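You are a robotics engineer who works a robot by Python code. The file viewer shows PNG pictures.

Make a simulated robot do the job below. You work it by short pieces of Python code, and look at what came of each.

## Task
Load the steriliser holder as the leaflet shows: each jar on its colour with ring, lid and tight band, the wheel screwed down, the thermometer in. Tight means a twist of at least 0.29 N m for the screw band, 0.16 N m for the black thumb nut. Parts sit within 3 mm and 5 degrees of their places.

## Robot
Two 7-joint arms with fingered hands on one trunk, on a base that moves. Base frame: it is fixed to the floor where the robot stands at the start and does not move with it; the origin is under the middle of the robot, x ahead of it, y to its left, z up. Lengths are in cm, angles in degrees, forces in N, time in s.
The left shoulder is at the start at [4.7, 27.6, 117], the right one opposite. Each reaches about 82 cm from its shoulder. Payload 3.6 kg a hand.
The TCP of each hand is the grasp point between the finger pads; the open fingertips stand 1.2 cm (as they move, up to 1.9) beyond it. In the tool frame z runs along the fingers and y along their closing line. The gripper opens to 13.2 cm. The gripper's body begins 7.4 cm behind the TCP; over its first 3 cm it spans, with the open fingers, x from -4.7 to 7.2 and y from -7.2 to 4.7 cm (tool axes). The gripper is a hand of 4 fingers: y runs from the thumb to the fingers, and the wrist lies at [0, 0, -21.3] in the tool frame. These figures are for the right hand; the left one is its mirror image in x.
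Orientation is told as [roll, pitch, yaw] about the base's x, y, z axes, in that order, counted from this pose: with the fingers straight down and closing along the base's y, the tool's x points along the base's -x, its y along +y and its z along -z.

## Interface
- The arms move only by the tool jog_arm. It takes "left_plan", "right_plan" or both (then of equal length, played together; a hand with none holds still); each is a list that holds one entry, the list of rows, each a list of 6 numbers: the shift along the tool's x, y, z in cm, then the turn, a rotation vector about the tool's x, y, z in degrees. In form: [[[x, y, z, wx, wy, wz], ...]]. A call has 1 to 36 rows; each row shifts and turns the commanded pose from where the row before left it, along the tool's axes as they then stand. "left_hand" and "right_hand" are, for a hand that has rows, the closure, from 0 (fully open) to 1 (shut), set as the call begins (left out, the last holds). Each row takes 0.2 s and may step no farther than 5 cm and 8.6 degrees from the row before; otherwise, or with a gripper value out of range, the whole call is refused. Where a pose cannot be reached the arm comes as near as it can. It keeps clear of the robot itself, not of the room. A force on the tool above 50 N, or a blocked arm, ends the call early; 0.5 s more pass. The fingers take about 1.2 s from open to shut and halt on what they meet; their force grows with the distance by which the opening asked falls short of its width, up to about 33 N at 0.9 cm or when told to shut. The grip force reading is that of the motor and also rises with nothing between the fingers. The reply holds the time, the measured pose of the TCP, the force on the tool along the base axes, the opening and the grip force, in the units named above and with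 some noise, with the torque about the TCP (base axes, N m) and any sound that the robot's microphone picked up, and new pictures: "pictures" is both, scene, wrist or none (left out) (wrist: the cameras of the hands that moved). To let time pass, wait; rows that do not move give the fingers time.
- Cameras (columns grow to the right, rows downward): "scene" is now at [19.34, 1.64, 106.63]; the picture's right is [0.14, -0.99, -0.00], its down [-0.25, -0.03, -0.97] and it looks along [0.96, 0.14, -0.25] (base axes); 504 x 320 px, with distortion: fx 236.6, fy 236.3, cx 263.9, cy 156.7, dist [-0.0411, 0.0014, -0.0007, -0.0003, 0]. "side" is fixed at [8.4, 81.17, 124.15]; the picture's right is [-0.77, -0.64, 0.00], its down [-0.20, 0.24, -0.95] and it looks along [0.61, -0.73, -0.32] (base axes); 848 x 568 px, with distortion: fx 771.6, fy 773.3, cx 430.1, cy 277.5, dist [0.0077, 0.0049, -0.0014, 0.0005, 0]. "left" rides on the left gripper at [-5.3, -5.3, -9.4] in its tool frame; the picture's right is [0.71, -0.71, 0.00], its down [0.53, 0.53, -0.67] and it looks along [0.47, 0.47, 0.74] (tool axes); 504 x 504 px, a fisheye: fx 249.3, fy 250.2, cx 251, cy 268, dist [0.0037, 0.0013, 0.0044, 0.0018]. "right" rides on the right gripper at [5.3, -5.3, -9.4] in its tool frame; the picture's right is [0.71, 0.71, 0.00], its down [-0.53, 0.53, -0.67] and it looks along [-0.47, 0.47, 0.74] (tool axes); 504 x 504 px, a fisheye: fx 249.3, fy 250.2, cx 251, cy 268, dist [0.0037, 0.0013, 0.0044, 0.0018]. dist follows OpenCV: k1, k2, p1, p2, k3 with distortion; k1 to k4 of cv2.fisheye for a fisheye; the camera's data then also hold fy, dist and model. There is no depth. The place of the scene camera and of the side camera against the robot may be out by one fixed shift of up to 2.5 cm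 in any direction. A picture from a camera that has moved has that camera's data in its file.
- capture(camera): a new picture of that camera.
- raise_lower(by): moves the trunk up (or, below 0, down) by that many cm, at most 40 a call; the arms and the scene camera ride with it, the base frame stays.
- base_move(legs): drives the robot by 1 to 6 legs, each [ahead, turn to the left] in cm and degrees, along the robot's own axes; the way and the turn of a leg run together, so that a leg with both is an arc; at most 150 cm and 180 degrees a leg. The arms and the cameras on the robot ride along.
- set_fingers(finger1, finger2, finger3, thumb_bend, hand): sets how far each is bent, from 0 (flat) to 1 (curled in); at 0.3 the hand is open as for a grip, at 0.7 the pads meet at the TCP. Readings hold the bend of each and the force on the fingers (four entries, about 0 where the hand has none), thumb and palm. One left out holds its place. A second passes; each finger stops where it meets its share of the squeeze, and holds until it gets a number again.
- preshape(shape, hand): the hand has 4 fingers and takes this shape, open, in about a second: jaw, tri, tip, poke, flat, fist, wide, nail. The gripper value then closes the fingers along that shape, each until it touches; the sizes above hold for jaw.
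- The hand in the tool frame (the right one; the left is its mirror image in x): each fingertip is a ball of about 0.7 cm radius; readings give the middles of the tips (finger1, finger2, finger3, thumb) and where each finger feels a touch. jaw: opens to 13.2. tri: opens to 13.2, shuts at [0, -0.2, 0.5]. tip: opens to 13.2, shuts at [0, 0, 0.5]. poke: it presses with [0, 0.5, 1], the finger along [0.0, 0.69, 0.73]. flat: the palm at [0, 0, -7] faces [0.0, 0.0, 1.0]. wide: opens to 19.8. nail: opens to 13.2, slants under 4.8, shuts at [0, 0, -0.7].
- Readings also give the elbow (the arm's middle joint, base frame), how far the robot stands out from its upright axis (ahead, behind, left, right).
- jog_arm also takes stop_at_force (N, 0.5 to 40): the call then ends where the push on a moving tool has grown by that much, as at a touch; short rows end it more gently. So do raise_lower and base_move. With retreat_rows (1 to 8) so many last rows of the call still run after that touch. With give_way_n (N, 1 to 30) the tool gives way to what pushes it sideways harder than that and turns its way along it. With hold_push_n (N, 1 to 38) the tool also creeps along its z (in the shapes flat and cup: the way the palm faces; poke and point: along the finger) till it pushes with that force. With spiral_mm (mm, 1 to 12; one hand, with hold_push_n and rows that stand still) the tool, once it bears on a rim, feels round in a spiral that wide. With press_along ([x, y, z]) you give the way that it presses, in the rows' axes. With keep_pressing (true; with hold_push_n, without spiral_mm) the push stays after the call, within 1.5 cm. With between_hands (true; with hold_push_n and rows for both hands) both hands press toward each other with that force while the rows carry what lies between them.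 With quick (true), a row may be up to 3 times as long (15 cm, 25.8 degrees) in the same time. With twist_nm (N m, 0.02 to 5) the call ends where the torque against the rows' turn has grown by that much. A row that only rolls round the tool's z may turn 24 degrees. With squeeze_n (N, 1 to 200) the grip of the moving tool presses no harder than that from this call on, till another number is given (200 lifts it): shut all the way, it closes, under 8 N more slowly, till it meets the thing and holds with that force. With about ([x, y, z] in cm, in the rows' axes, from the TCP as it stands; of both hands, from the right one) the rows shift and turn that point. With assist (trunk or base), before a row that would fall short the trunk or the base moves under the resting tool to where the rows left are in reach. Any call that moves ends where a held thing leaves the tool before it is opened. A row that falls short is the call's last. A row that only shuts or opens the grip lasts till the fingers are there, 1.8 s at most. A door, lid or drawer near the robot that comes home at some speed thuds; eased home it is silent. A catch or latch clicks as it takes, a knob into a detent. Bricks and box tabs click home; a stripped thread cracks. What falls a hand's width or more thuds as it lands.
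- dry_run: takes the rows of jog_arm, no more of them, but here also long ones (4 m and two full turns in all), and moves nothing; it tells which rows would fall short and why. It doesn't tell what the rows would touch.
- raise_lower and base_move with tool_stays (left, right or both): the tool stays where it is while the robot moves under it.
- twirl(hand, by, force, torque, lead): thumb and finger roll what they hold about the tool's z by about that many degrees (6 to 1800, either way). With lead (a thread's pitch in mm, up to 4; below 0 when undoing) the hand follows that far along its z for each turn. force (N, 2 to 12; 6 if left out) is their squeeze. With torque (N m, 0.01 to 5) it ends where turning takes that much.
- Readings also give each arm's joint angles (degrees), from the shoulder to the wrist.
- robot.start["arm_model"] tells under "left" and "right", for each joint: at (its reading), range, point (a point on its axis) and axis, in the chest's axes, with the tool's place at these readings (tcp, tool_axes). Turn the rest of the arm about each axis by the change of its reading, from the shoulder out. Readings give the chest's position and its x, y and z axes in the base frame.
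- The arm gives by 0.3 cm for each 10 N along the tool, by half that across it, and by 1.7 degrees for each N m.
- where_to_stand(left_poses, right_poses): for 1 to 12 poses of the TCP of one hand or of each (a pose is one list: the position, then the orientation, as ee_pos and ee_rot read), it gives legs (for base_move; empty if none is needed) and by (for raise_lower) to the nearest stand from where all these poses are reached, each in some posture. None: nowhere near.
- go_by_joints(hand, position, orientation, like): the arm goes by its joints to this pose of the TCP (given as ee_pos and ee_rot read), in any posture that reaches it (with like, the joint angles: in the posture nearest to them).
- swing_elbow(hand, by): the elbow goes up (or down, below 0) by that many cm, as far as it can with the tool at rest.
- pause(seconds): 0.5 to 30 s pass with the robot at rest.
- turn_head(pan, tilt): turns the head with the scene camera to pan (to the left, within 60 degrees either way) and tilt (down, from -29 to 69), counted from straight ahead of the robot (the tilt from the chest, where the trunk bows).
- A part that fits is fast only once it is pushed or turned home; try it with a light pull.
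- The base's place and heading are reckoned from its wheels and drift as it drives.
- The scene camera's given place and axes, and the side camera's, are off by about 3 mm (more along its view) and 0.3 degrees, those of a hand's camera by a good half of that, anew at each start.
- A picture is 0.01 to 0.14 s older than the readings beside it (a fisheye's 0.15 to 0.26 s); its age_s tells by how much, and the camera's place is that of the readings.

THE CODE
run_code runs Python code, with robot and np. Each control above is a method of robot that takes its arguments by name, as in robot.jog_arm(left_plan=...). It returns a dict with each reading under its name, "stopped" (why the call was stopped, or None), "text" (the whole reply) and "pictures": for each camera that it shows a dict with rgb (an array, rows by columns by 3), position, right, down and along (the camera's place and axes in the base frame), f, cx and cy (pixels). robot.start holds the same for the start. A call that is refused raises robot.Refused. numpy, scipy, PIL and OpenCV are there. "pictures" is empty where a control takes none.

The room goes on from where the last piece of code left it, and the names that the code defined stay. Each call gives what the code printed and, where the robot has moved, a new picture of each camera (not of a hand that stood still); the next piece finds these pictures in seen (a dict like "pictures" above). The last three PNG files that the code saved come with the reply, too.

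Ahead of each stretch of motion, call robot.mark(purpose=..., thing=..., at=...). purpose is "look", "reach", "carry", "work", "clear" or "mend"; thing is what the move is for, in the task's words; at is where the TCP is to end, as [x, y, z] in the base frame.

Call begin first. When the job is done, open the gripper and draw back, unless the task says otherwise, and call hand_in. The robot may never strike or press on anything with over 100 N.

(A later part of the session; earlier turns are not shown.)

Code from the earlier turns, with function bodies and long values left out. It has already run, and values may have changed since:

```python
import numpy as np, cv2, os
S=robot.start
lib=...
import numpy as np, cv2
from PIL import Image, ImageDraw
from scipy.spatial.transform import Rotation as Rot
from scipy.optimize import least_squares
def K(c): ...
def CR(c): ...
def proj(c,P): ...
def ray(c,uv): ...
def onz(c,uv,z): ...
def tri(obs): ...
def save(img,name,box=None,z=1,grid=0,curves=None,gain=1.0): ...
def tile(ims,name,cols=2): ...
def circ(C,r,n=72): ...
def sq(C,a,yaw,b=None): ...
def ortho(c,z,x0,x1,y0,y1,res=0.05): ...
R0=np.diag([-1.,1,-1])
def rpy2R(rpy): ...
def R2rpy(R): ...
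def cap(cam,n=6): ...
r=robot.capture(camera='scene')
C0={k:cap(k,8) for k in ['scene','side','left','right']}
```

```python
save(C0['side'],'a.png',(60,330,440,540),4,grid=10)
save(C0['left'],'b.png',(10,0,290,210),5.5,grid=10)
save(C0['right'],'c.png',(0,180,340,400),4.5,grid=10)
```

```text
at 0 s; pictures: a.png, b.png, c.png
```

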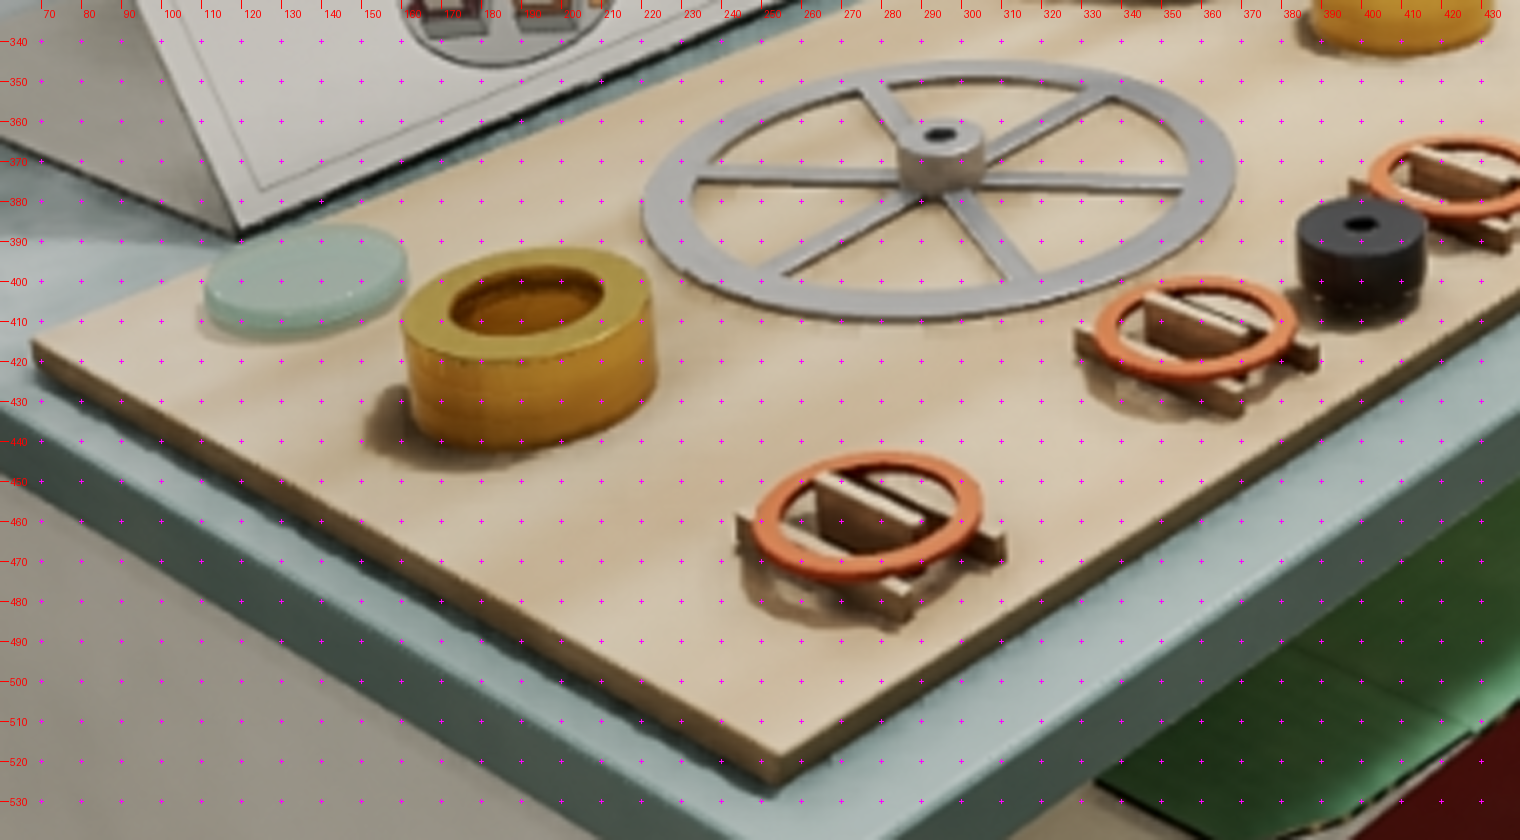

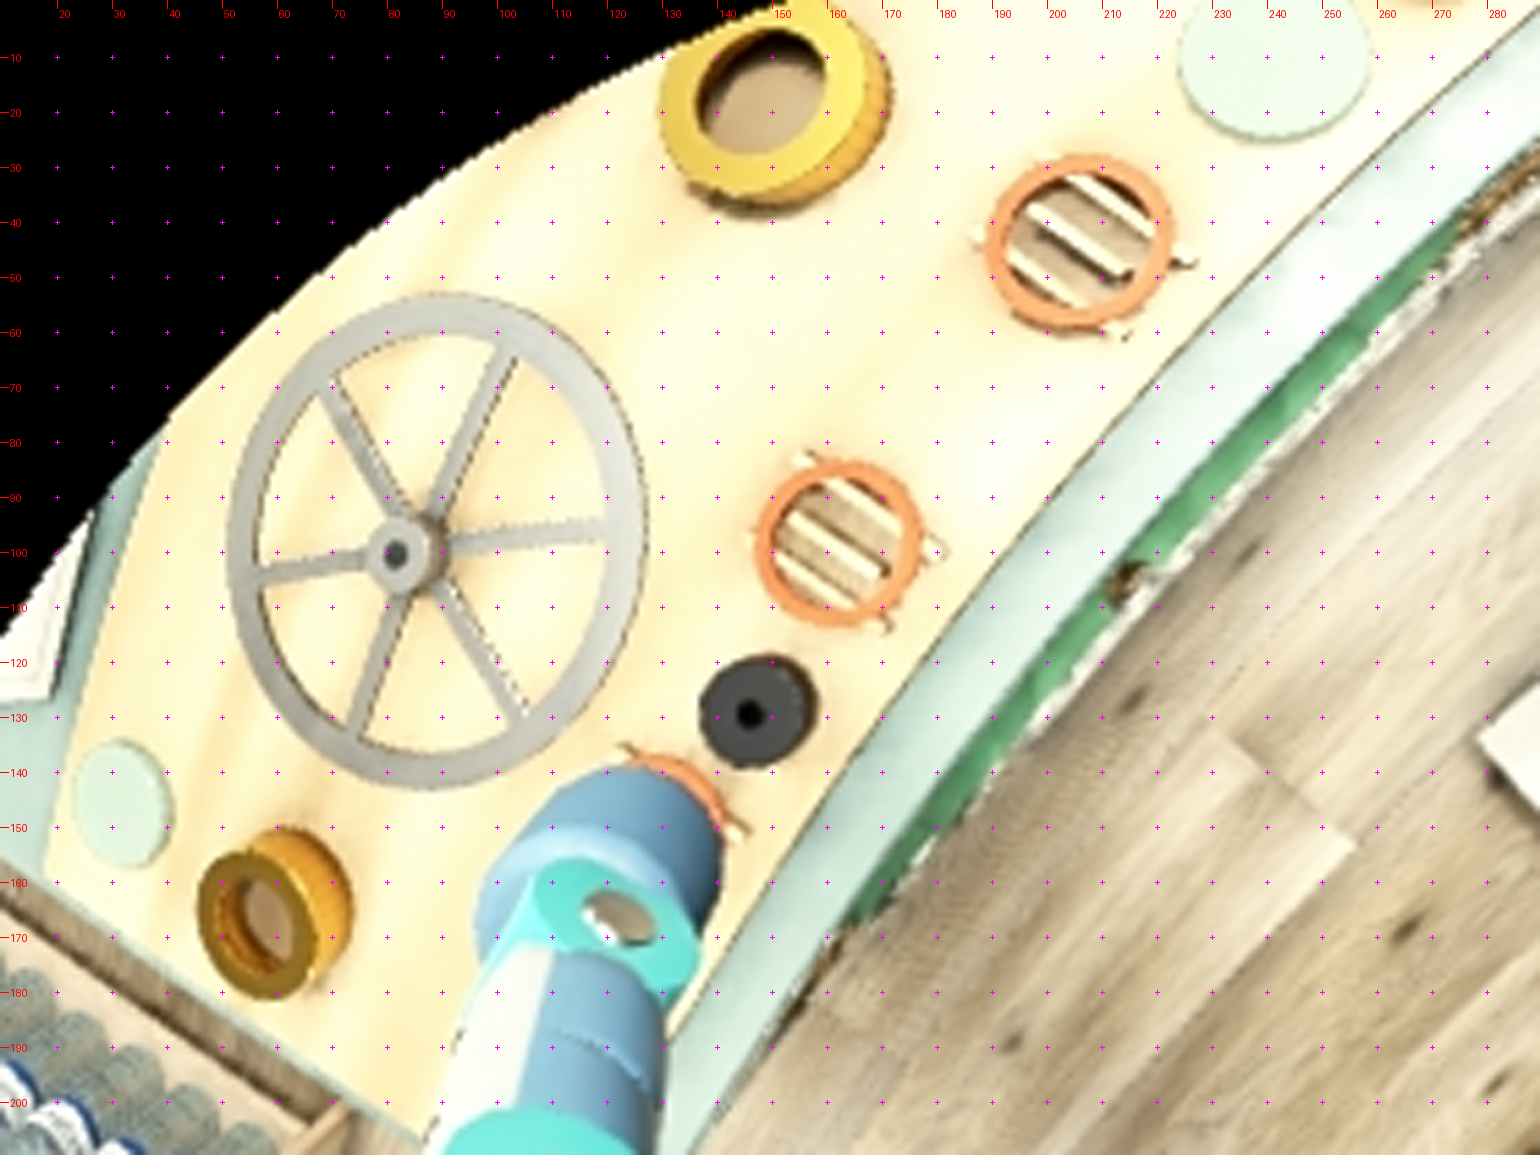

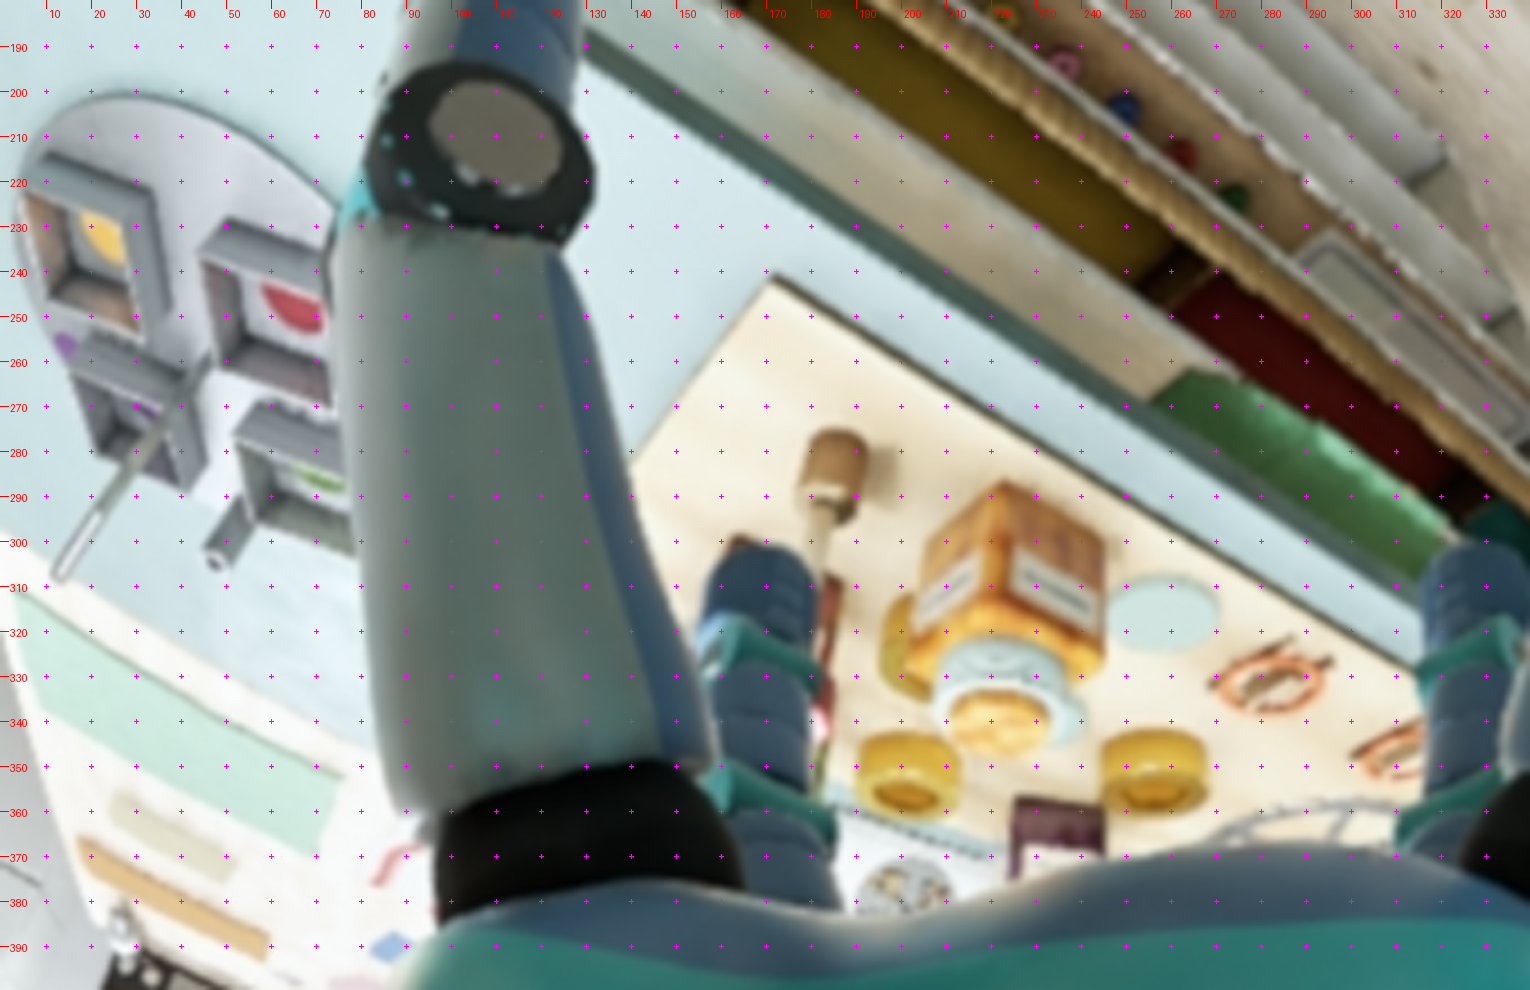

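```python
def D(box,z): return lambda X,Y: np.array([(X+.5)/z-.5+box[0],(Y+.5)/z-.5+box[1]])
sa=D((10,120),6); sb=D((250,110),6); dc=D((380,150),5.5); da=D((60,330),4); lf=D((10,0),5.5); rt=D((0,180),4.5)
obs={
'cFL':{'scene':sa(135,512),'side':da(779,754)},
'cBL':{'side':da(33,340),'left':lf(42,872)},
'cFR':{'scene':sb(878,685),'side':dc(1277,790),'right':rt(772,279)},
'hub':{'scene':sa(940,326),'side':da(940,134),'left':lf(395,554)},
'nut':{'scene':sa(803,440),'side':da(1360,224),'left':lf(750,714)},
'r1':{'scene':sa(385,440),'side':da(869,511)},
'r2':{'scene':sa(675,455),'side':da(1195,323)},
'r3':{'scene':sa(980,472),'side':da(1462,172),'left':lf(838,543)},
'r4':{'scene':sa(1308,488),'side':dc(546,1057),'left':lf(1080,241),'right':rt(1268,684)},
'bA':{'scene':sa(617,295),'side':da(527,300),'left':lf(257,925)},
'bB':{'scene':sa(1333,340),'side':dc(168,920),'left':lf(762,92),'right':rt(1155,793)},
'bC':{'scene':sb(148,334),'side':dc(107,737),'right':rt(905,795)},
'l1':{'scene':sa(735,278),'side':da(306,275),'left':lf(120,804)},
'l2':{'scene':sb(88,448),'side':dc(342,895)},
'l3':{'scene':sb(99,570),'side':dc(729,975),'left':lf(1272,55),'right':rt(1163,615)},
'rod':{'scene':sb(1187,116),'side':dc(945,102),'right':rt(57,577)},
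'rodb':{'side':dc(925,499),'right':rt(208,360)},
'therm':{'scene':sb(651,206),'side':dc(1029,352)},
'tube':{'scene':sb(933,279),'side':dc(602,357),'right':rt(214,560)},
'jo':{'scene':sb(364,300),'side':dc(887,540),'right':rt(1000,730)},
'jr':{'scene':sb(506,232),'side':dc(665,424)},
'jg':{'scene':sb(356,190),'side':dc(318,411)},
'jp':{'scene':sa(1360,120),'side':np.array([350.7,254.0])},
}
def adj(c,dp,dr):
    c=dict(c); R=Rot.from_rotvec(np.radians(dr)).as_matrix()
    c['position']=c['position']+dp
    for k in ['right','down','along']: c[k]=R@c[k]
    return c
names=list(obs); cams=['scene','side','left','right']
P0=np.array([tri([(C0[k],v) for k,v in obs[n].items()])[0] for n in names])
def res(x):
    cc={k:adj(C0[k],x[6*i:6*i+3],x[6*i+3:6*i+6]) for i,k in enumerate(cams)}
    P=x[24:].reshape(-1,3); r=[]
    for n,p in zip(names,P):
        for k,v in obs[n].items(): r+=list((proj(cc[k],p)-v)/0.5)
    r+=list(x[0:3]/1.5)+list(x[3:6]/.3)+list(x[6:9]/1.5)+list(x[9:12]/.3)+list(x[12:15]/.2)+list(x[15:18]/.2)+list(x[18:21]/.2)+list(x[21:24]/.2)
    return np.array(r)
s=least_squares(res,np.r_[np.zeros(24),P0.ravel()],loss='soft_l1')
print(s.x[:24].reshape(4,6)); print(np.sqrt(np.mean(res(s.x)**2)))
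PT={n:p for n,p in zip(names,s.x[24:].reshape(-1,3))}
CA={k:adj(C0[k],s.x[6*i:6*i+3],s.x[6*i+3:6*i+6]) for i,k in enumerate(cams)}
X0=s.x[:24].reshape(4,6).copy()
for n in names: print(n,PT[n],{k:np.round(proj(CA[k],PT[n])-v,1) for k,v in obs[n].items()})
```

```text
[[ 1.08  0.86 -0.56 -0.22  0.04 -0.13]
 [ 0.96  2.21 -0.55  0.04 -0.15  0.17]
 [ 0.06 -0.15  0.12 -0.13 -0.04  0.04]
 [-0.1   0.09 -0.1   0.12  0.12  0.06]]
0.49545248194679964
cFL [54.   52.36 85.89] {'scene': array([-0. ,  0.1]), 'side': array([-0., -0.])}
cBL [81.97 53.88 86.06] {'side': array([-0.1, -0.1]), 'left': array([ 0.4, -0.1])}
cFR [ 57.3  -14.35  85.93] {'scene': array([-0. ,  0.1]), 'side': array([ 0., -0.]), 'right': array([-0. ,  0.1])}
hub [71.11 33.47 87.69] {'scene': array([ 0.1, -0.3]), 'side': array([-0. ,  0.1]), 'left': array([0.2, 0. ])}
nut [57.99 30.65 88.08] {'scene': array([-0. ,  1.2]), 'side': array([-0.1, -0.3]), 'left': array([-0. ,  0.1])}
r1 [58.1  46.63 87.12] {'scene': array([-0. ,  0.1]), 'side': array([-0., -0.])}
r2 [58.7  35.93 87.13] {'scene': array([ 0., -0.]), 'side': array([0., 0.])}
r3 [59.11 25.3  87.2 ] {'scene': array([ 0.1, -0.4]), 'side': array([-0.1,  0.1]), 'left': array([0.2, 0.1])}
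r4 [59.72 14.67 87.14] {'scene': array([ 0.2, -0.4]), 'side': array([0.1, 0.4]), 'left': array([-0.1, -0.3]), 'right': array([0.6, 0.1])}
bA [69.88 47.31 88.59] {'scene': array([-0.3,  0.2]), 'side': array([0.1, 0. ]), 'left': array([-0.4, -0.2])}
bB [69.02 16.49 88.6 ] {'scene': array([-0.3,  0.2]), 'side': array([ 0.3, -0. ]), 'left': array([-0.3, -0.1]), 'right': array([-0.2, -0.1])}
bC [78.8   7.84 88.59] {'scene': array([-0.1,  0.5]), 'side': array([-0. , -0.2]), 'right': array([ 0., -0.])}
l1 [78.55 48.31 86.78] {'scene': array([ 0.4, -0.1]), 'side': array([0. , 0.1]), 'left': array([-0.1,  0.3])}
l2 [69.93  9.2  86.82] {'scene': array([ 0. , -0.1]), 'side': array([0., 0.])}
l3 [59.84  7.5  86.8 ] {'scene': array([-0.1, -0.2]), 'side': array([-0. ,  0.2]), 'left': array([ 0.3, -0. ]), 'right': array([-0.1,  0.2])}
rod [ 79.45 -32.59  99.03] {'scene': array([-0. ,  0.2]), 'side': array([ 0. , -0.1]), 'right': array([0., 0.])}
rodb [ 79.66 -32.79  86.03] {'side': array([-0.2, -0.7]), 'right': array([ 0.3, -1.1])}
therm [61.88 -8.11 98.21] {'scene': array([ 0. , -0.1]), 'side': array([-0. ,  0.1])}
tube [ 89.75 -28.67  89.8 ] {'scene': array([ 0.2, -0. ]), 'side': array([0. , 0.3]), 'right': array([-0.1,  0.5])}
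jo [60.8  -0.05 95.37] {'scene': array([-0.2,  0. ]), 'side': array([-0. , -0.2]), 'right': array([-0. , -0.3])}
jr [71.12 -5.59 95.34] {'scene': array([ 0., -0.]), 'side': array([0., 0.])}
jg [78.86 -0.68 95.36] {'scene': array([ 0.1, -0.4]), 'side': array([0. , 0.2])}
jp [78.18 17.56 95.25] {'scene': array([-0. ,  0.1]), 'side': array([-0. , -0.1])}
at 0 s; pictures: none, as the robot has not moved
```

```python
ims=[]
for k in ['left','right']:
    ims.append(save(ortho(CA[k],0,-60,70,-65,65,0.2),None))
tile(ims,'a.png')
save(C0['left'],'b.png',(250,50,504,430),3,grid=20)
save(C0['right'],'c.png',(250,0,504,200),5,grid=20)
import json
def wts(**k):
    try:
        r=robot.where_to_stand(**k); print(r['text']); return r
    except Exception as e: print('ERR',e)
H=[[79.5,-32.6,100,0,0,0],[86,-36,96,0,0,0],[89.7,-28.7,100,0,0,0]]
wts(right_poses=H)
wts(right_poses=H+[[78.2,17.6,93,0,0,0]])
wts(right_poses=H+[[78.5,48.3,87,0,0,0],[58.1,46.6,87,0,0,0]])
wts(left_poses=H+[[78.5,48.3,87,0,0,0],[58.1,46.6,87,0,0,0]])
wts(right_poses=H,left_poses=[[78.5,48.3,87,0,0,0],[58.1,46.6,87,0,0,0]])
print([m for m in dir(robot) if not m.startswith('_')])
```

```text
legs: [[0.0, -45.0], [21.21, 0.0], [0.0, 105.0]]
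by: 0.0
legs: [[0.0, -26.6], [16.77, 0.0], [0.0, 86.6]]
by: 0.0
legs: [[22.5, 0.0], [0.0, 90.0]]
by: 0.0
legs: [[0.0, 18.4], [23.72, 0.0], [0.0, -108.4]]
by: 0.0
legs: None
by: None
['Refused', 'start']
at 0 s; pictures: scene, side, a.png, b.png, c.png
```

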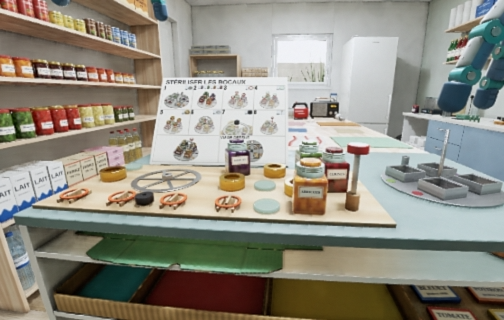

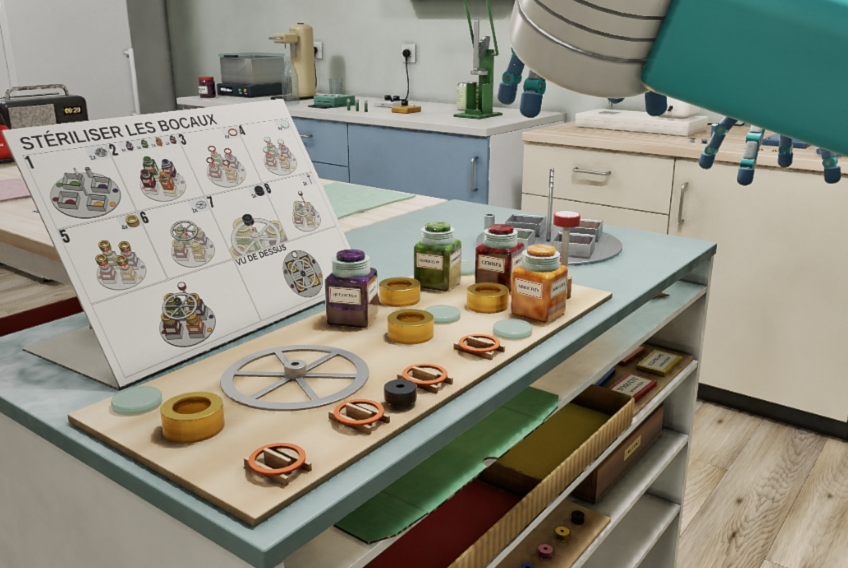

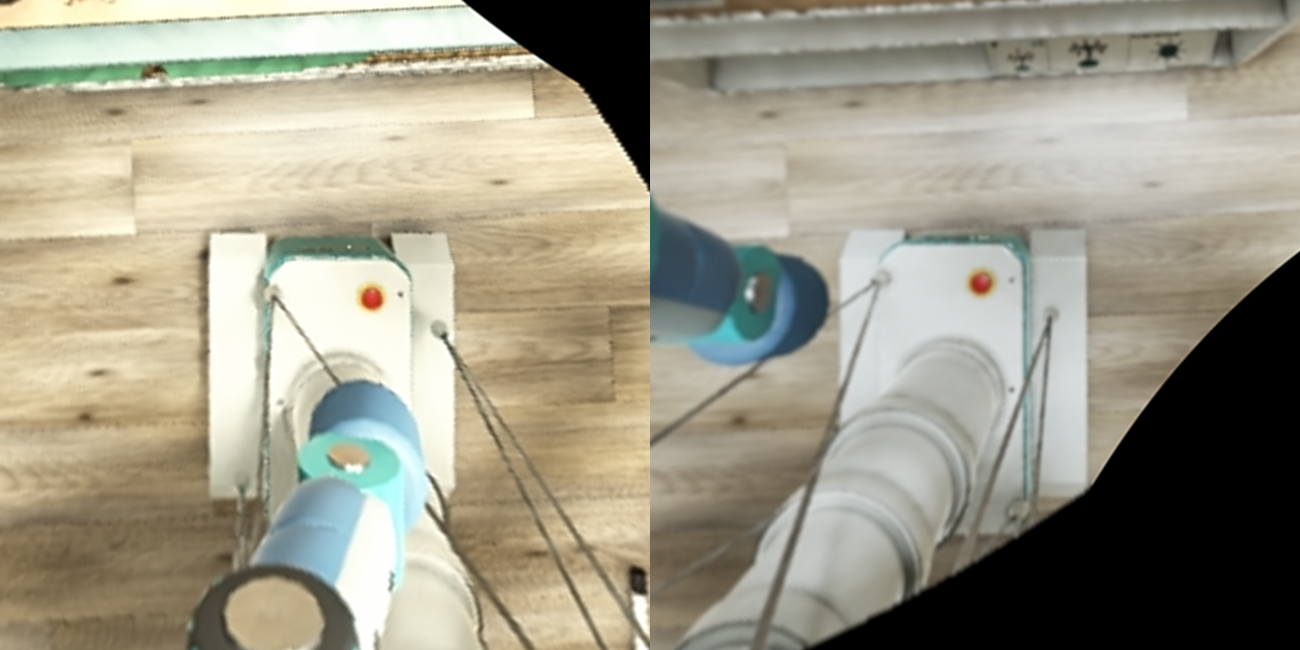

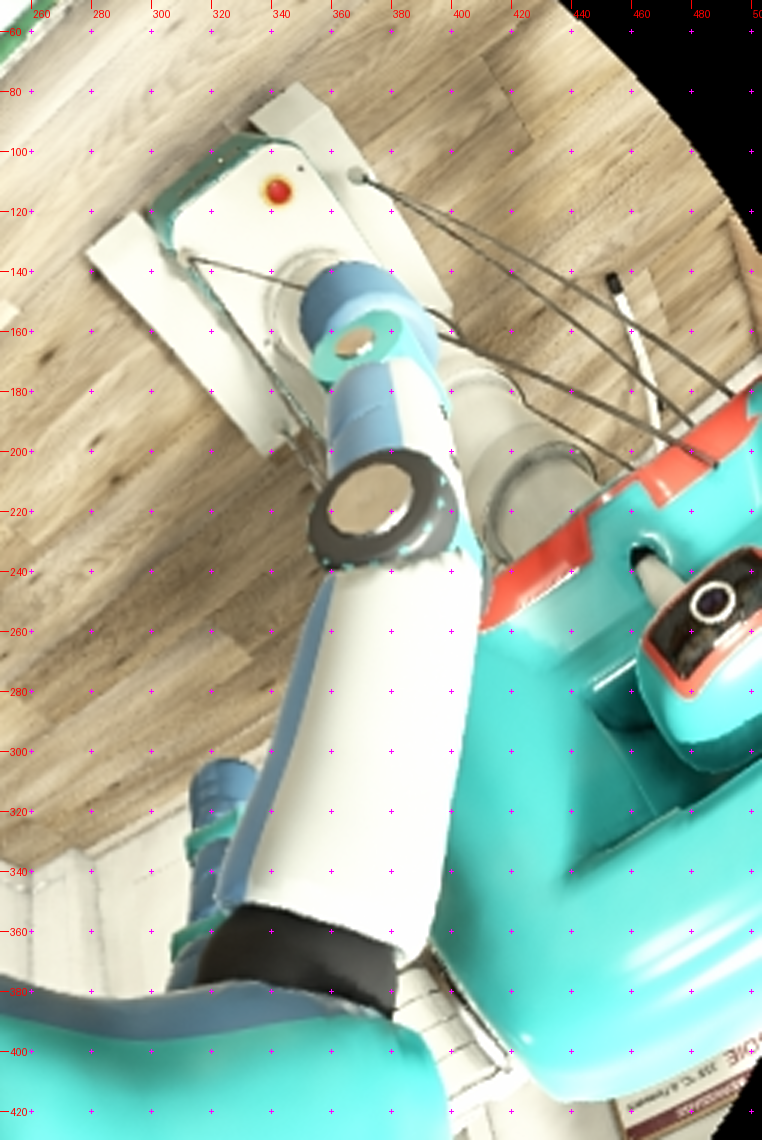

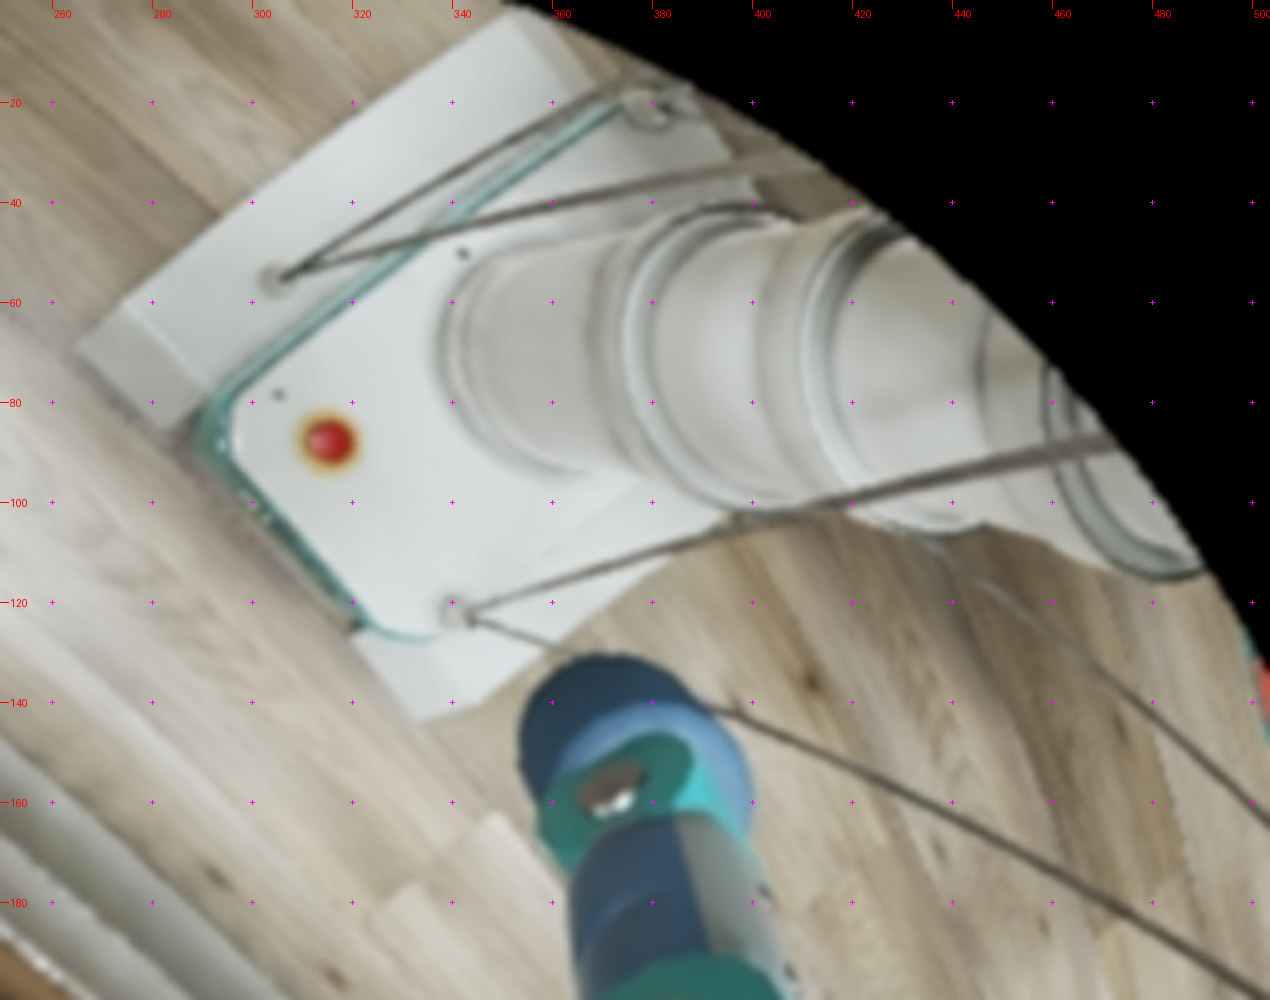

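```python
AM=S['arm_model']
def rotm(a,t):
    a=np.asarray(a,float); a=a/np.linalg.norm(a); Kx=np.array([[0,-a[2],a[1]],[a[2],0,-a[0]],[-a[1],a[0],0]])
    return np.eye(3)+np.sin(t)*Kx+(1-np.cos(t))*Kx@Kx
def fk(h,q,full=False):
    m=AM[h]; R=np.eye(3); t=np.zeros(3); pts=[]; ax=[]
    for i in range(7):
        p=np.array(m['point'][i]); a=np.array(m['axis'][i])
        pts.append(R@p+t); ax.append(R@a)
        Ri=rotm(a,np.radians(q[i]-m['at'][i])); t=t+R@(p-Ri@p); R=R@Ri
    P=R@np.array(m['tcp'])+t; RR=R@np.array(m['tool_axes']).T
    return (P,RR,np.array(pts),np.array(ax)) if full else (P,RR)
for h in ['left','right']:
    P,R,pts,ax=fk(h,np.zeros(7),True); print(h,P); print(pts); print(ax)
    P,R,pts,ax=fk(h,AM[h]['at'],True); Rc=np.array(S['chest axes']).T
    print(Rc@P+S['chest position'], S[h+'_ee_pos'], Rc@pts[3]+S['chest position'])
RNG=np.array(AM['left']['range'])
def ik(h,P,R,q0,it=60,qc=None,w=0.05):
    q=np.array(q0,float); mid=RNG.mean(1); half=(RNG[:,1]-RNG[:,0])/2
    for k in range(it):
        p,r,pts,ax=fk(h,q,True)
        e=np.r_[P-p,Rot.from_matrix(R@r.T).as_rotvec()*20]
        J=np.vstack([np.cross(ax,p-pts).T,ax.T*20])
        Ji=J.T@np.linalg.inv(J@J.T+0.3*np.eye(6))
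        u=(q-mid)/half; g=-w*u**5/half*100 if qc is None else w*np.radians(qc-q)
        if k>it-8: g=g*0
        dq=Ji@e+(np.eye(7)-Ji@J)@g
        n=np.abs(dq).max()
        if n>0.25: dq*=0.25/n
        q=np.clip(q+np.degrees(dq),RNG[:,0],RNG[:,1])
    p,r=fk(h,q)
    return q,np.linalg.norm(P-p)+np.linalg.norm(Rot.from_matrix(R@r.T).as_rotvec())*20
# table edge
for uv in [sa(22,577),sb(0,728),sb(700,765),da(700,838),dc(1540,730),dc(408,271)]:
    pass
print([onz(CA['scene'],uv,85.3) for uv in [sa(22,577),sb(0,735),sb(700,768)]])
print([onz(CA['side'],uv,85.3) for uv in [(266,556),(717,243),dc(408,271),(0,396)]])
print('leaflet',tri([(CA['scene'],(162.5,77.5)),(CA['side'],(2.5,129.5))]),tri([(CA['scene'],(287.5,77)),(CA['side'],(282,99))]),tri([(CA['scene'],sa(840,266)),(CA['side'],da(238,232))]),onz(CA['scene'],sb(213,340),85.3))
```

```text
left [  1.97  28.28 -81.16]
[[  1.88  21.46   0.15]
 [  1.88  28.26   0.14]
 [  1.88  28.26  -9.22]
 [  4.82  28.27 -31.06]
 [  1.92  28.27 -40.28]
 [  1.94  28.26 -59.87]
 [  1.95  28.27 -65.37]]
[[ 0.   -0.96 -0.3 ]
 [ 1.   -0.    0.  ]
 [-0.   -0.    1.  ]
 [ 0.   -1.   -0.  ]
 [-0.   -0.    1.  ]
 [-0.   -1.   -0.  ]
 [-0.   -0.    1.  ]]
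[ 44.82  20.44 117.6 ] [45.01, 20.31, 117.33] [ 30.91  42.25 125.9 ]
right [  1.96 -28.26 -81.15]
[[  1.88 -21.46   0.15]
 [  1.88 -28.26   0.14]
 [  1.89 -28.27  -9.22]
 [  4.82 -28.27 -31.06]
 [  1.91 -28.26 -40.28]
 [  1.93 -28.26 -59.86]
 [  1.94 -28.25 -65.35]]
[[-0.   -0.96  0.3 ]
 [-1.    0.   -0.  ]
 [ 0.    0.   -1.  ]
 [-0.   -1.   -0.  ]
 [ 0.    0.   -1.  ]
 [-0.   -1.   -0.  ]
 [ 0.   -0.   -1.  ]]
[ 38.65 -15.63 107.07] [38.95, -15.81, 106.77] [ 32.33 -42.06 118.39]
[array([50.65, 52.57, 85.3 ]), array([52.76,  9.18, 85.3 ]), array([53.64, -8.72, 85.3 ])]
[array([50.24, 54.23, 85.3 ]), array([ 56.28, -52.42,  85.3 ]), array([115.44, -50.72,  85.3 ]), array([93.09, 55.98, 85.3 ])]
leaflet (array([ 99.33,  48.55, 112.31]), [0.03667458332612043, 0.03667458332612154]) (array([103.93,   6.1 , 112.26]), [0.06280695409489553, 0.06280695409487978]) (array([84.56, 47.02, 85.64]), [0.049180126641730576, 0.04918012664175004]) [89.73  5.51 85.3 ]
at 0 s; pictures: none, as the robot has not moved
```

```python
def Rz(a): return rotm([0,0,1],np.radians(a))
def Ry(a): return rotm([0,1,0],np.radians(a))
TH=3.25
def stand(y,head,margin=3.0,dz=0):
    a=np.radians(head-TH); ext=25*abs(np.cos(a))+23.5*abs(np.sin(a))
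    x=53.2-0.0567*y-ext-margin
    Rc=Rz(head)@Ry(1.7); c=np.array([x,y,114.8+dz])+Rz(head)@np.array([0.6,0,0])
    return c,Rc,x
T={'lid1':[78.5,48.3,86.8],'ring1':[58.1,46.6,87.2],'bA':[69.9,47.3,88],'ring4':[59.7,14.7,87.2],'jo':[60.8,0,91],'th':[61.9,-8.1,97.5],'far':[86,-36,95],'farU':[86,-36,110],'tube':[89.7,-28.7,98],'near':[73,-30,95],'rodU':[79.5,-32.6,104]}
def margin(q): return np.min(np.minimum(q-RNG[:,0],RNG[:,1]-q)[:6])
def ev(h,c,Rc,P,seeds):
    Pc=Rc.T@(np.array(P,float)-c); best=(-99,None,None)
    for sd in seeds:
        q=np.array(sd,float)
        p,r=fk(h,q)
        # free yaw: keep joint 7 near zero by two passes
        yaw=0
        for k in range(2):
            Rw=Rc@r; yaw=np.degrees(np.arctan2(Rw[1,1],Rw[0,1]))-90
            q,e=ik(h,Pc,Rc.T@rpy2R([0,0,yaw]),q,it=25,w=0.1); q[6]=0; p,r=fk(h,q)
        m=margin(q) if e<0.05 else -e
        if m>best[0]: best=(m,q,(Rc@fk(h,q,True)[2][3]+c))
    return best
seedsL=[[60,50,-50,70,-70,80,0],[0,70,60,60,-90,60,0],[10,80,-10,60,0,70,0],[-20,70,90,50,-90,60,0]]
import time; t=time.time()
for y,head,dz in [(5,-87,0),(5,-87,10),(5,-87,20),(10,-87,10),(10,-70,10),(5,-70,10),(0,-60,10),(-5,-50,10)]:
    c,Rc,x=stand(y,head,dz=dz)
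    out={n:ev('left',c,Rc,P,seedsL) for n,P in T.items()}
    print((round(x,1),y,head,dz),{n:round(o[0]) for n,o in out.items()})
    for n in ['lid1','ring1','jo','far']: print('   ',n,np.round(out[n][1]),np.round(out[n][2]))
print(time.time()-t)
```

```text
(np.float64(26.3), 5, -87, 0) {'lid1': 2, 'ring1': -1, 'bA': 19, 'ring4': -14, 'jo': -29, 'th': -15, 'far': 31, 'farU': 13, 'tube': 33, 'near': 29, 'rodU': 22}
    lid1 [ -64.    6.   96.   80. -120.  103.    0.] [ 54.  34. 103.]
    ring1 [ -56.  -23.  117.  103. -123.  113.    0.] [40. 27. 99.]
    jo [ -62.   41.   37.  144. -115.  106.    0.] [ 71.  30. 106.]
    far [ 57.  89. -60.  80. -82.  84.   0.] [ 84.  -7. 119.]
(np.float64(26.3), 5, -87, 10) {'lid1': 8, 'ring1': -3, 'bA': 9, 'ring4': -10, 'jo': -18, 'th': -15, 'far': 42, 'farU': 25, 'tube': 45, 'near': 33, 'rodU': 35}
    lid1 [ -58.    5.   89.   71. -124.   90.    0.] [ 54.  33. 110.]
    ring1 [ -47.  -23.  116.   96. -132.  101.    0.] [ 41.  25. 105.]
    jo [ -54.   27.    5.  144. -152.  105.    0.] [ 64.  30. 108.]
    far [ 48.  82. -60.  77. -87.  73.   0.] [ 84.  -8. 124.]
(np.float64(26.3), 5, -87, 20) {'lid1': 13, 'ring1': -2, 'bA': 13, 'ring4': -8, 'jo': 1, 'th': -4, 'far': 52, 'farU': 37, 'tube': 54, 'near': 41, 'rodU': 45}
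    lid1 [ -53.    9.   81.   53. -123.   74.    0.] [ 57.  31. 118.]
    ring1 [ -48.  -23.  100.   81. -130.   81.    0.] [ 41.  25. 115.]
    jo [ -50.   28.   -7.  143. -162.   86.    0.] [ 65.  28. 117.]
    far [ 44.  73. -67.  67. -88.  63.   0.] [ 82. -10. 129.]
(np.float64(26.0), 10, -87, 10) {'lid1': 9, 'ring1': -5, 'bA': 9, 'ring4': -8, 'jo': -13, 'th': -7, 'far': 39, 'farU': 23, 'tube': 40, 'near': 42, 'rodU': 32}
    lid1 [ -57.    1.   87.   85. -125.   92.    0.] [ 52.  37. 109.]
    ring1 [ -34.  -23.  128.  107. -138.  108.    0.] [ 42.  26. 101.]
    jo [ -36.   51.   -3.  144. -140.  102.    0.] [ 77.  25. 109.]
    far [ 57.  73. -67.  62. -86.  76.   0.] [ 81.  -8. 123.]
(np.float64(19.9), 10, -70, 10) {'lid1': 14, 'ring1': 8, 'bA': 37, 'ring4': -5, 'jo': 3, 'th': 10, 'far': -5, 'farU': -4, 'tube': -1, 'near': 38, 'rodU': 29}
    lid1 [ -52.   24.   66.   89. -121.   90.    0.] [ 50.  45. 109.]
    ring1 [ -58.  -14.   74.  121. -127.   96.    0.] [ 30.  38. 107.]
    jo [  -3.   65.  -18.  141. -123.   96.    0.] [ 74.  26. 111.]
    far [ 76.  35. -79.   9. -81.  78.   0.] [ 66. -10. 121.]
(np.float64(20.2), 5, -70, 10) {'lid1': 13, 'ring1': 10, 'bA': 35, 'ring4': -5, 'jo': -1, 'th': 7, 'far': -1, 'farU': 17, 'tube': 35, 'near': 38, 'rodU': 30}
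    lid1 [ -53.   26.   70.   79. -121.   89.    0.] [ 51.  41. 110.]
    ring1 [ -56.  -11.   80.  111. -126.   96.    0.] [ 32.  34. 107.]
    jo [ -66.  141.   18.  144. -136.   34.    0.] [ 74.   5. 138.]
    far [ 73.  41. -71.  17. -89.  80.   0.] [ 69. -13. 121.]
(np.float64(18.0), 0, -60, 10) {'lid1': 25, 'ring1': 16, 'bA': 13, 'ring4': 0, 'jo': 1, 'th': 7, 'far': -3, 'farU': -2, 'tube': 18, 'near': 38, 'rodU': 29}
    lid1 [   3.   99. -122.   68.   47.   44.    0.] [ 70.  28. 127.]
    ring1 [  -3.  101. -131.  106.  -90.  -45.    0.] [ 69.  29. 129.]
    jo [ -12.   65.  -10.  143. -123.   95.    0.] [ 67.  28. 111.]
    far [ 76.  34. -71.  16. -91.  80.   0.] [ 66. -12. 121.]
(np.float64(16.7), -5, -50, 10) {'lid1': 49, 'ring1': 13, 'bA': 25, 'ring4': 6, 'jo': 6, 'th': 10, 'far': -5, 'farU': -4, 'tube': -2, 'near': 39, 'rodU': 29}
    lid1 [ -1.  98. -96.  54.  12.  45.   0.] [ 64.  32. 127.]
    ring1 [ -53.   20.   64.  100. -122.   92.    0.] [ 31.  37. 109.]
    jo [  -4.   66.  -14.  138. -121.   95.    0.] [ 62.  29. 111.]
    far [ 81.  21. -80.   4. -82.  79.   0.] [ 61. -14. 121.]
5.770880699157715
at 0 s; pictures: none, as the robot has not moved
```

```python
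def rodv(a,t):
    a=np.asarray(a,float); a=a/np.linalg.norm(a); Kx=np.array([[0,-a[2],a[1]],[a[2],0,-a[0]],[-a[1],a[0],0]])
    t=np.asarray(t)[...,None,None]; return np.eye(3)+np.sin(t)*Kx+(1-np.cos(t))*(Kx@Kx)
A1=np.array([0,-0.9553,-0.2955]); P1=np.array([1.88,21.46,0.15]); S0=np.array([1.88,28.26,0.14]); E0=np.array([2.94,0,-31.2]); F0=np.array([-2.89,0,-28.81])
Q1=np.radians(np.arange(-66,170.1,2.0))
def allik(W,zt):
    # left arm, chest frame; W wrist, zt tool z; returns q(1..6) for each q1 and branch
    R1=rodv(A1,Q1); Sx=P1+R1@(S0-P1); d=np.einsum('nji,nj->ni',R1,W-Sx); L=np.linalg.norm(d,axis=1)
    a=np.linalg.norm(E0); b=np.linalg.norm(F0); off=np.arctan2(2.94,31.2)+np.arctan2(2.89,28.81)
    cs=(L**2-a*a-b*b)/(2*a*b); ok=np.abs(cs)<1; q4=np.arccos(np.clip(cs,-1,1))+off
    R4=rodv([0,-1,0],q4); v=E0+R4@F0
    out=[]
    for sg in (1,-1):
        c3=d[:,0]/v[:,0]; ok3=ok&(np.abs(c3)<=1); q3=sg*np.arccos(np.clip(c3,-1,1))
        u=np.stack([v[:,0]*np.cos(q3),v[:,0]*np.sin(q3),v[:,2]],1)
        q2=np.arctan2(d[:,2],d[:,1])-np.arctan2(u[:,2],u[:,1]); q2=(q2+np.pi)%(2*np.pi)-np.pi
        R2=R1@rodv([1,0,0],q2)@rodv([0,0,1],q3); R=R2@R4; z=np.einsum('nji,j->ni',R,zt)
        q6=np.arccos(np.clip(-z[:,2],-1,1)); q5=np.arctan2(z[:,1],z[:,0])
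        El=Sx+R2@E0
        for fl in (0,1):
            q=np.degrees(np.stack([Q1,q2,q3,q4,((q5+np.pi*fl+np.pi)%(2*np.pi)-np.pi),q6*(1-2*fl)],1))
            m=np.min(np.minimum(q-RNG[:6,0],RNG[:6,1]-q),1); m=np.minimum(m,q[:,3]-12); m=np.where(ok3,m,-99)
            out.append((m,q,El))
    return [np.concatenate(x) for x in zip(*out)]
def best(c,Rc,P,br=None):
    W=Rc.T@(np.array(P,float)+[0,0,21.3]-c); m,q,El=allik(W,Rc.T@np.array([0,0,-1.]))
    m=np.where(q[:,5]>0,m,-99); Ew=El@Rc.T+c; m=np.where(Ew[:,2]>106,m,-99)
    i=np.argmax(m); return m[i],q[i],Ew[i]
T={'lid1':[78.5,48.3,86.8],'lid1U':[76,46,96],'ring1':[58.1,46.6,87.2],'ring3':[59.1,25.3,87.2],'ring4':[59.7,14.7,87.2],'ring4U':[61,14.7,93],'l3':[59.8,7.5,86.8],'jo':[60.8,0,92],'joU':[62,0,100],'th':[61.9,-8.1,97.5],'thU':[61.9,-8.1,103],'far':[85.5,-35,92],'farU':[85.5,-35,104],'tube':[89.7,-28.7,97],'near':[77,-38.5,92],'rodU':[79.5,-32.6,104]}
R_=[]
for head in [-100,-93,-87,-80,-75,-70,-60,-50,-40]:
  for mg in [2.5,5,8,11]:
    for y in range(-12,20,3):
      for dz in [5,10,15,20,24]:
        c,Rc,x=stand(y,head,mg,dz); ms=[]
        for n,P in T.items():
            ms.append(best(c,Rc,P)[0])
            if ms[-1]<0: break
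        R_.append((min(ms),round(x,1),y,head,dz,mg,np.round(ms)))
R_.sort(key=lambda r:-r[0])
print(list(T))
for r in R_[:25]: print(r)
```

```text
['lid1', 'lid1U', 'ring1', 'ring3', 'ring4', 'ring4U', 'l3', 'jo', 'joU', 'th', 'thU', 'far', 'farU', 'tube', 'near', 'rodU']
(np.float64(3.087071983336301), np.float64(21.3), 6, -87, 24, 8, array([12., 30., 30., 27., 12., 11.,  4., 11.,  3.,  7.,  4., 24., 50., 44., 40., 58.]))
(np.float64(1.8647256791329028), np.float64(21.8), 3, -80, 24, 5, array([18., 33., 32., 26., 10., 10.,  4., 11.,  3.,  7.,  2., 25., 50., 45., 39., 56.]))
(np.float64(1.586453423028786), np.float64(22.4), 3, -75, 24, 2.5, array([33., 37., 36., 22.,  6.,  8.,  4., 11.,  3.,  9.,  2.,  8., 43., 39., 29., 54.]))
(np.float64(1.497953093642053), np.float64(21.6), 9, -93, 24, 5, array([14., 28., 30., 26., 12., 10.,  3., 11.,  1.,  8.,  4., 24., 49., 44., 39., 58.]))
(np.float64(0.4360869336062194), np.float64(18.3), 6, -87, 20, 11, array([18., 28., 30., 25., 15., 13.,  9.,  7.,  0.,  6.,  2., 22., 44., 40., 40., 54.]))
(np.float64(0.27417094916350493), np.float64(22.6), 0, -75, 24, 2.5, array([15., 35., 34., 27., 10., 10.,  3., 10.,  2.,  6.,  0., 31., 53., 49., 43., 55.]))
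(np.float64(0.10085401980595066), np.float64(17.4), -9, -50, 5, 2.5, array([37., 36., 38., 14.,  4.,  1.,  2.,  0.,  0.,  8.,  8.,  5., 15., 23., 37., 38.]))
(np.float64(0.016731284304000837), np.float64(24.1), 9, -93, 24, 2.5, array([26., 28., 30., 24.,  9.,  9.,  0.,  8.,  0.,  6.,  1., 35., 56., 52., 45., 57.]))
(np.float64(-0.00026469607399803863), np.float64(14.8), 12, -70, 5, 8, array([37., 45., 27.,  0., -0.]))
(np.float64(-0.004517019893199858), np.float64(23.4), 18, -80, 15, 2.5, array([42., 36., 22., -0.]))
(np.float64(-0.008112026818054119), np.float64(24.1), 6, -80, 24, 2.5, array([36., 35., 34., 19.,  4.,  6., -0.]))
(np.float64(-0.016501144183592942), np.float64(21.1), 18, -100, 15, 2.5, array([28., 26., 29., 12.,  2., -0.]))
(np.float64(-0.020473913736083205), np.float64(20.3), -3, -75, 10, 5, array([28., 28., 26., 21.,  7., -0.]))
(np.float64(-0.026213132094596858), np.float64(15.6), 6, -80, 15, 11, array([34., 33., 32., 23.,  8.,  6.,  8.,  8., -0.]))
(np.float64(-0.03058539646895042), np.float64(13.1), 18, -75, 5, 11, array([38., 45., 22., -0.]))
(np.float64(-0.03175196867474028), np.float64(26.2), 15, -87, 10, 2.5, array([32., 28., 26., -0.]))
(np.float64(-0.0343193110666391), np.float64(15.4), 12, -93, 5, 11, array([24., 21., 24., 10., -0.]))
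(np.float64(-0.04248154728435338), np.float64(14.1), 0, -75, 5, 11, array([30., 28., 28., 17.,  4.,  1., -0.]))
(np.float64(-0.05736097506013493), np.float64(18.8), 3, -80, 20, 8, array([22., 32., 32., 24., 13.,  7., 10., 11., -0.]))
(np.float64(-0.07357850457395898), np.float64(19.9), 3, -75, 20, 5, array([37., 36., 34., 21.,  9.,  4., 10.,  8., -0.]))
(np.float64(-0.08893327645211002), np.float64(24.3), 6, -87, 10, 5, array([26., 24., 24., 13., -0.]))
(np.float64(-0.11367403010530097), np.float64(20.9), 12, -87, 5, 8, array([29., 28., 26., -0.]))
(np.float64(-0.1180031994734918), np.float64(16.7), 3, -50, 5, 2.5, array([32., 31., 29.,  3.,  2., -0.]))
(np.float64(-0.12678375118485974), np.float64(21.1), 18, -100, 10, 2.5, array([26., 22., 26.,  8., -0.]))
(np.float64(-0.12925322346455914), np.float64(16.1), 9, -100, 10, 8, array([12., 16., 20., 18., 12.,  7.,  8., -0.]))
at 0 s; pictures: none, as the robot has not moved
```

```python
for n,(a,b) in {'red_near':(sb(1158,478),dc(1157,517)),'red_right':(sb(1310,460),dc(1187,465)),'or_near':(sb(1385,449),dc(1203,430)),'or_right':(sb(1514,436),dc(1227,390)),'gr_near':(sb(922,385),dc(818,487)),'gr_right':(sb(1052,372),dc(850,440)),'pu_left':(sb(1005,328),dc(688,400)),'pu_far':(sb(1105,318),dc(730,355)),'pu_right':(sb(1243,352),dc(913,360))}.items():
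    print(n,tri([(CA['scene'],a),(CA['side'],b)]))
ims=[save(ortho(CA[k],88.0,62,98,-50,-14,0.05),None) for k in ['scene','side','right']]
ims.append(save(ortho(CA['right'],85.7,62,98,-50,-14,0.05),None))
tile(ims,'a.png')
# rectified leaflet
A=np.array([99.33,48.55,112.31]);B=np.array([103.93,6.1,112.26]);Cc=np.array([84.56,47.02,85.64])
u=np.linspace(0,1,1500)[None,:,None]; v=np.linspace(0,1,1070)[:,None,None]
uv=proj(CA['side'],A+u*(B-A)+v*(Cc-A)).astype(np.float32)
save(cv2.remap(C0['side']['rgb'],uv[...,0],uv[...,1],cv2.INTER_CUBIC),'b.png')
```

```text
red_near (array([ 68.15, -27.19,  88.45]), [0.14787726956713143, 0.14787726956714925])
red_right (array([ 70.73, -33.76,  88.31]), [0.06837966463616563, 0.06837966463615948])
or_near (array([ 72.03, -37.18,  88.46]), [0.14201305560985994, 0.14201305560985236])
or_right (array([ 74.64, -43.68,  88.18]), [0.05278978644458387, 0.05278978644457501])
gr_near (array([ 77.76, -23.47,  88.43]), [0.1957195947664358, 0.1957195947664455])
gr_right (array([ 80.79, -29.97,  88.18]), [0.09203225356422144, 0.0920322535642417])
pu_left (array([ 88.2 , -31.51,  88.01]), [0.07990352258149755, 0.07990352258153355])
pu_far (array([ 90.31, -37.07,  88.15]), [0.1064838551928695, 0.10648385519287126])
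pu_right (array([ 84.68, -39.96,  88.3 ]), [0.11185743997860399, 0.11185743997858513])
at 0 s; pictures: a.png, b.png
```

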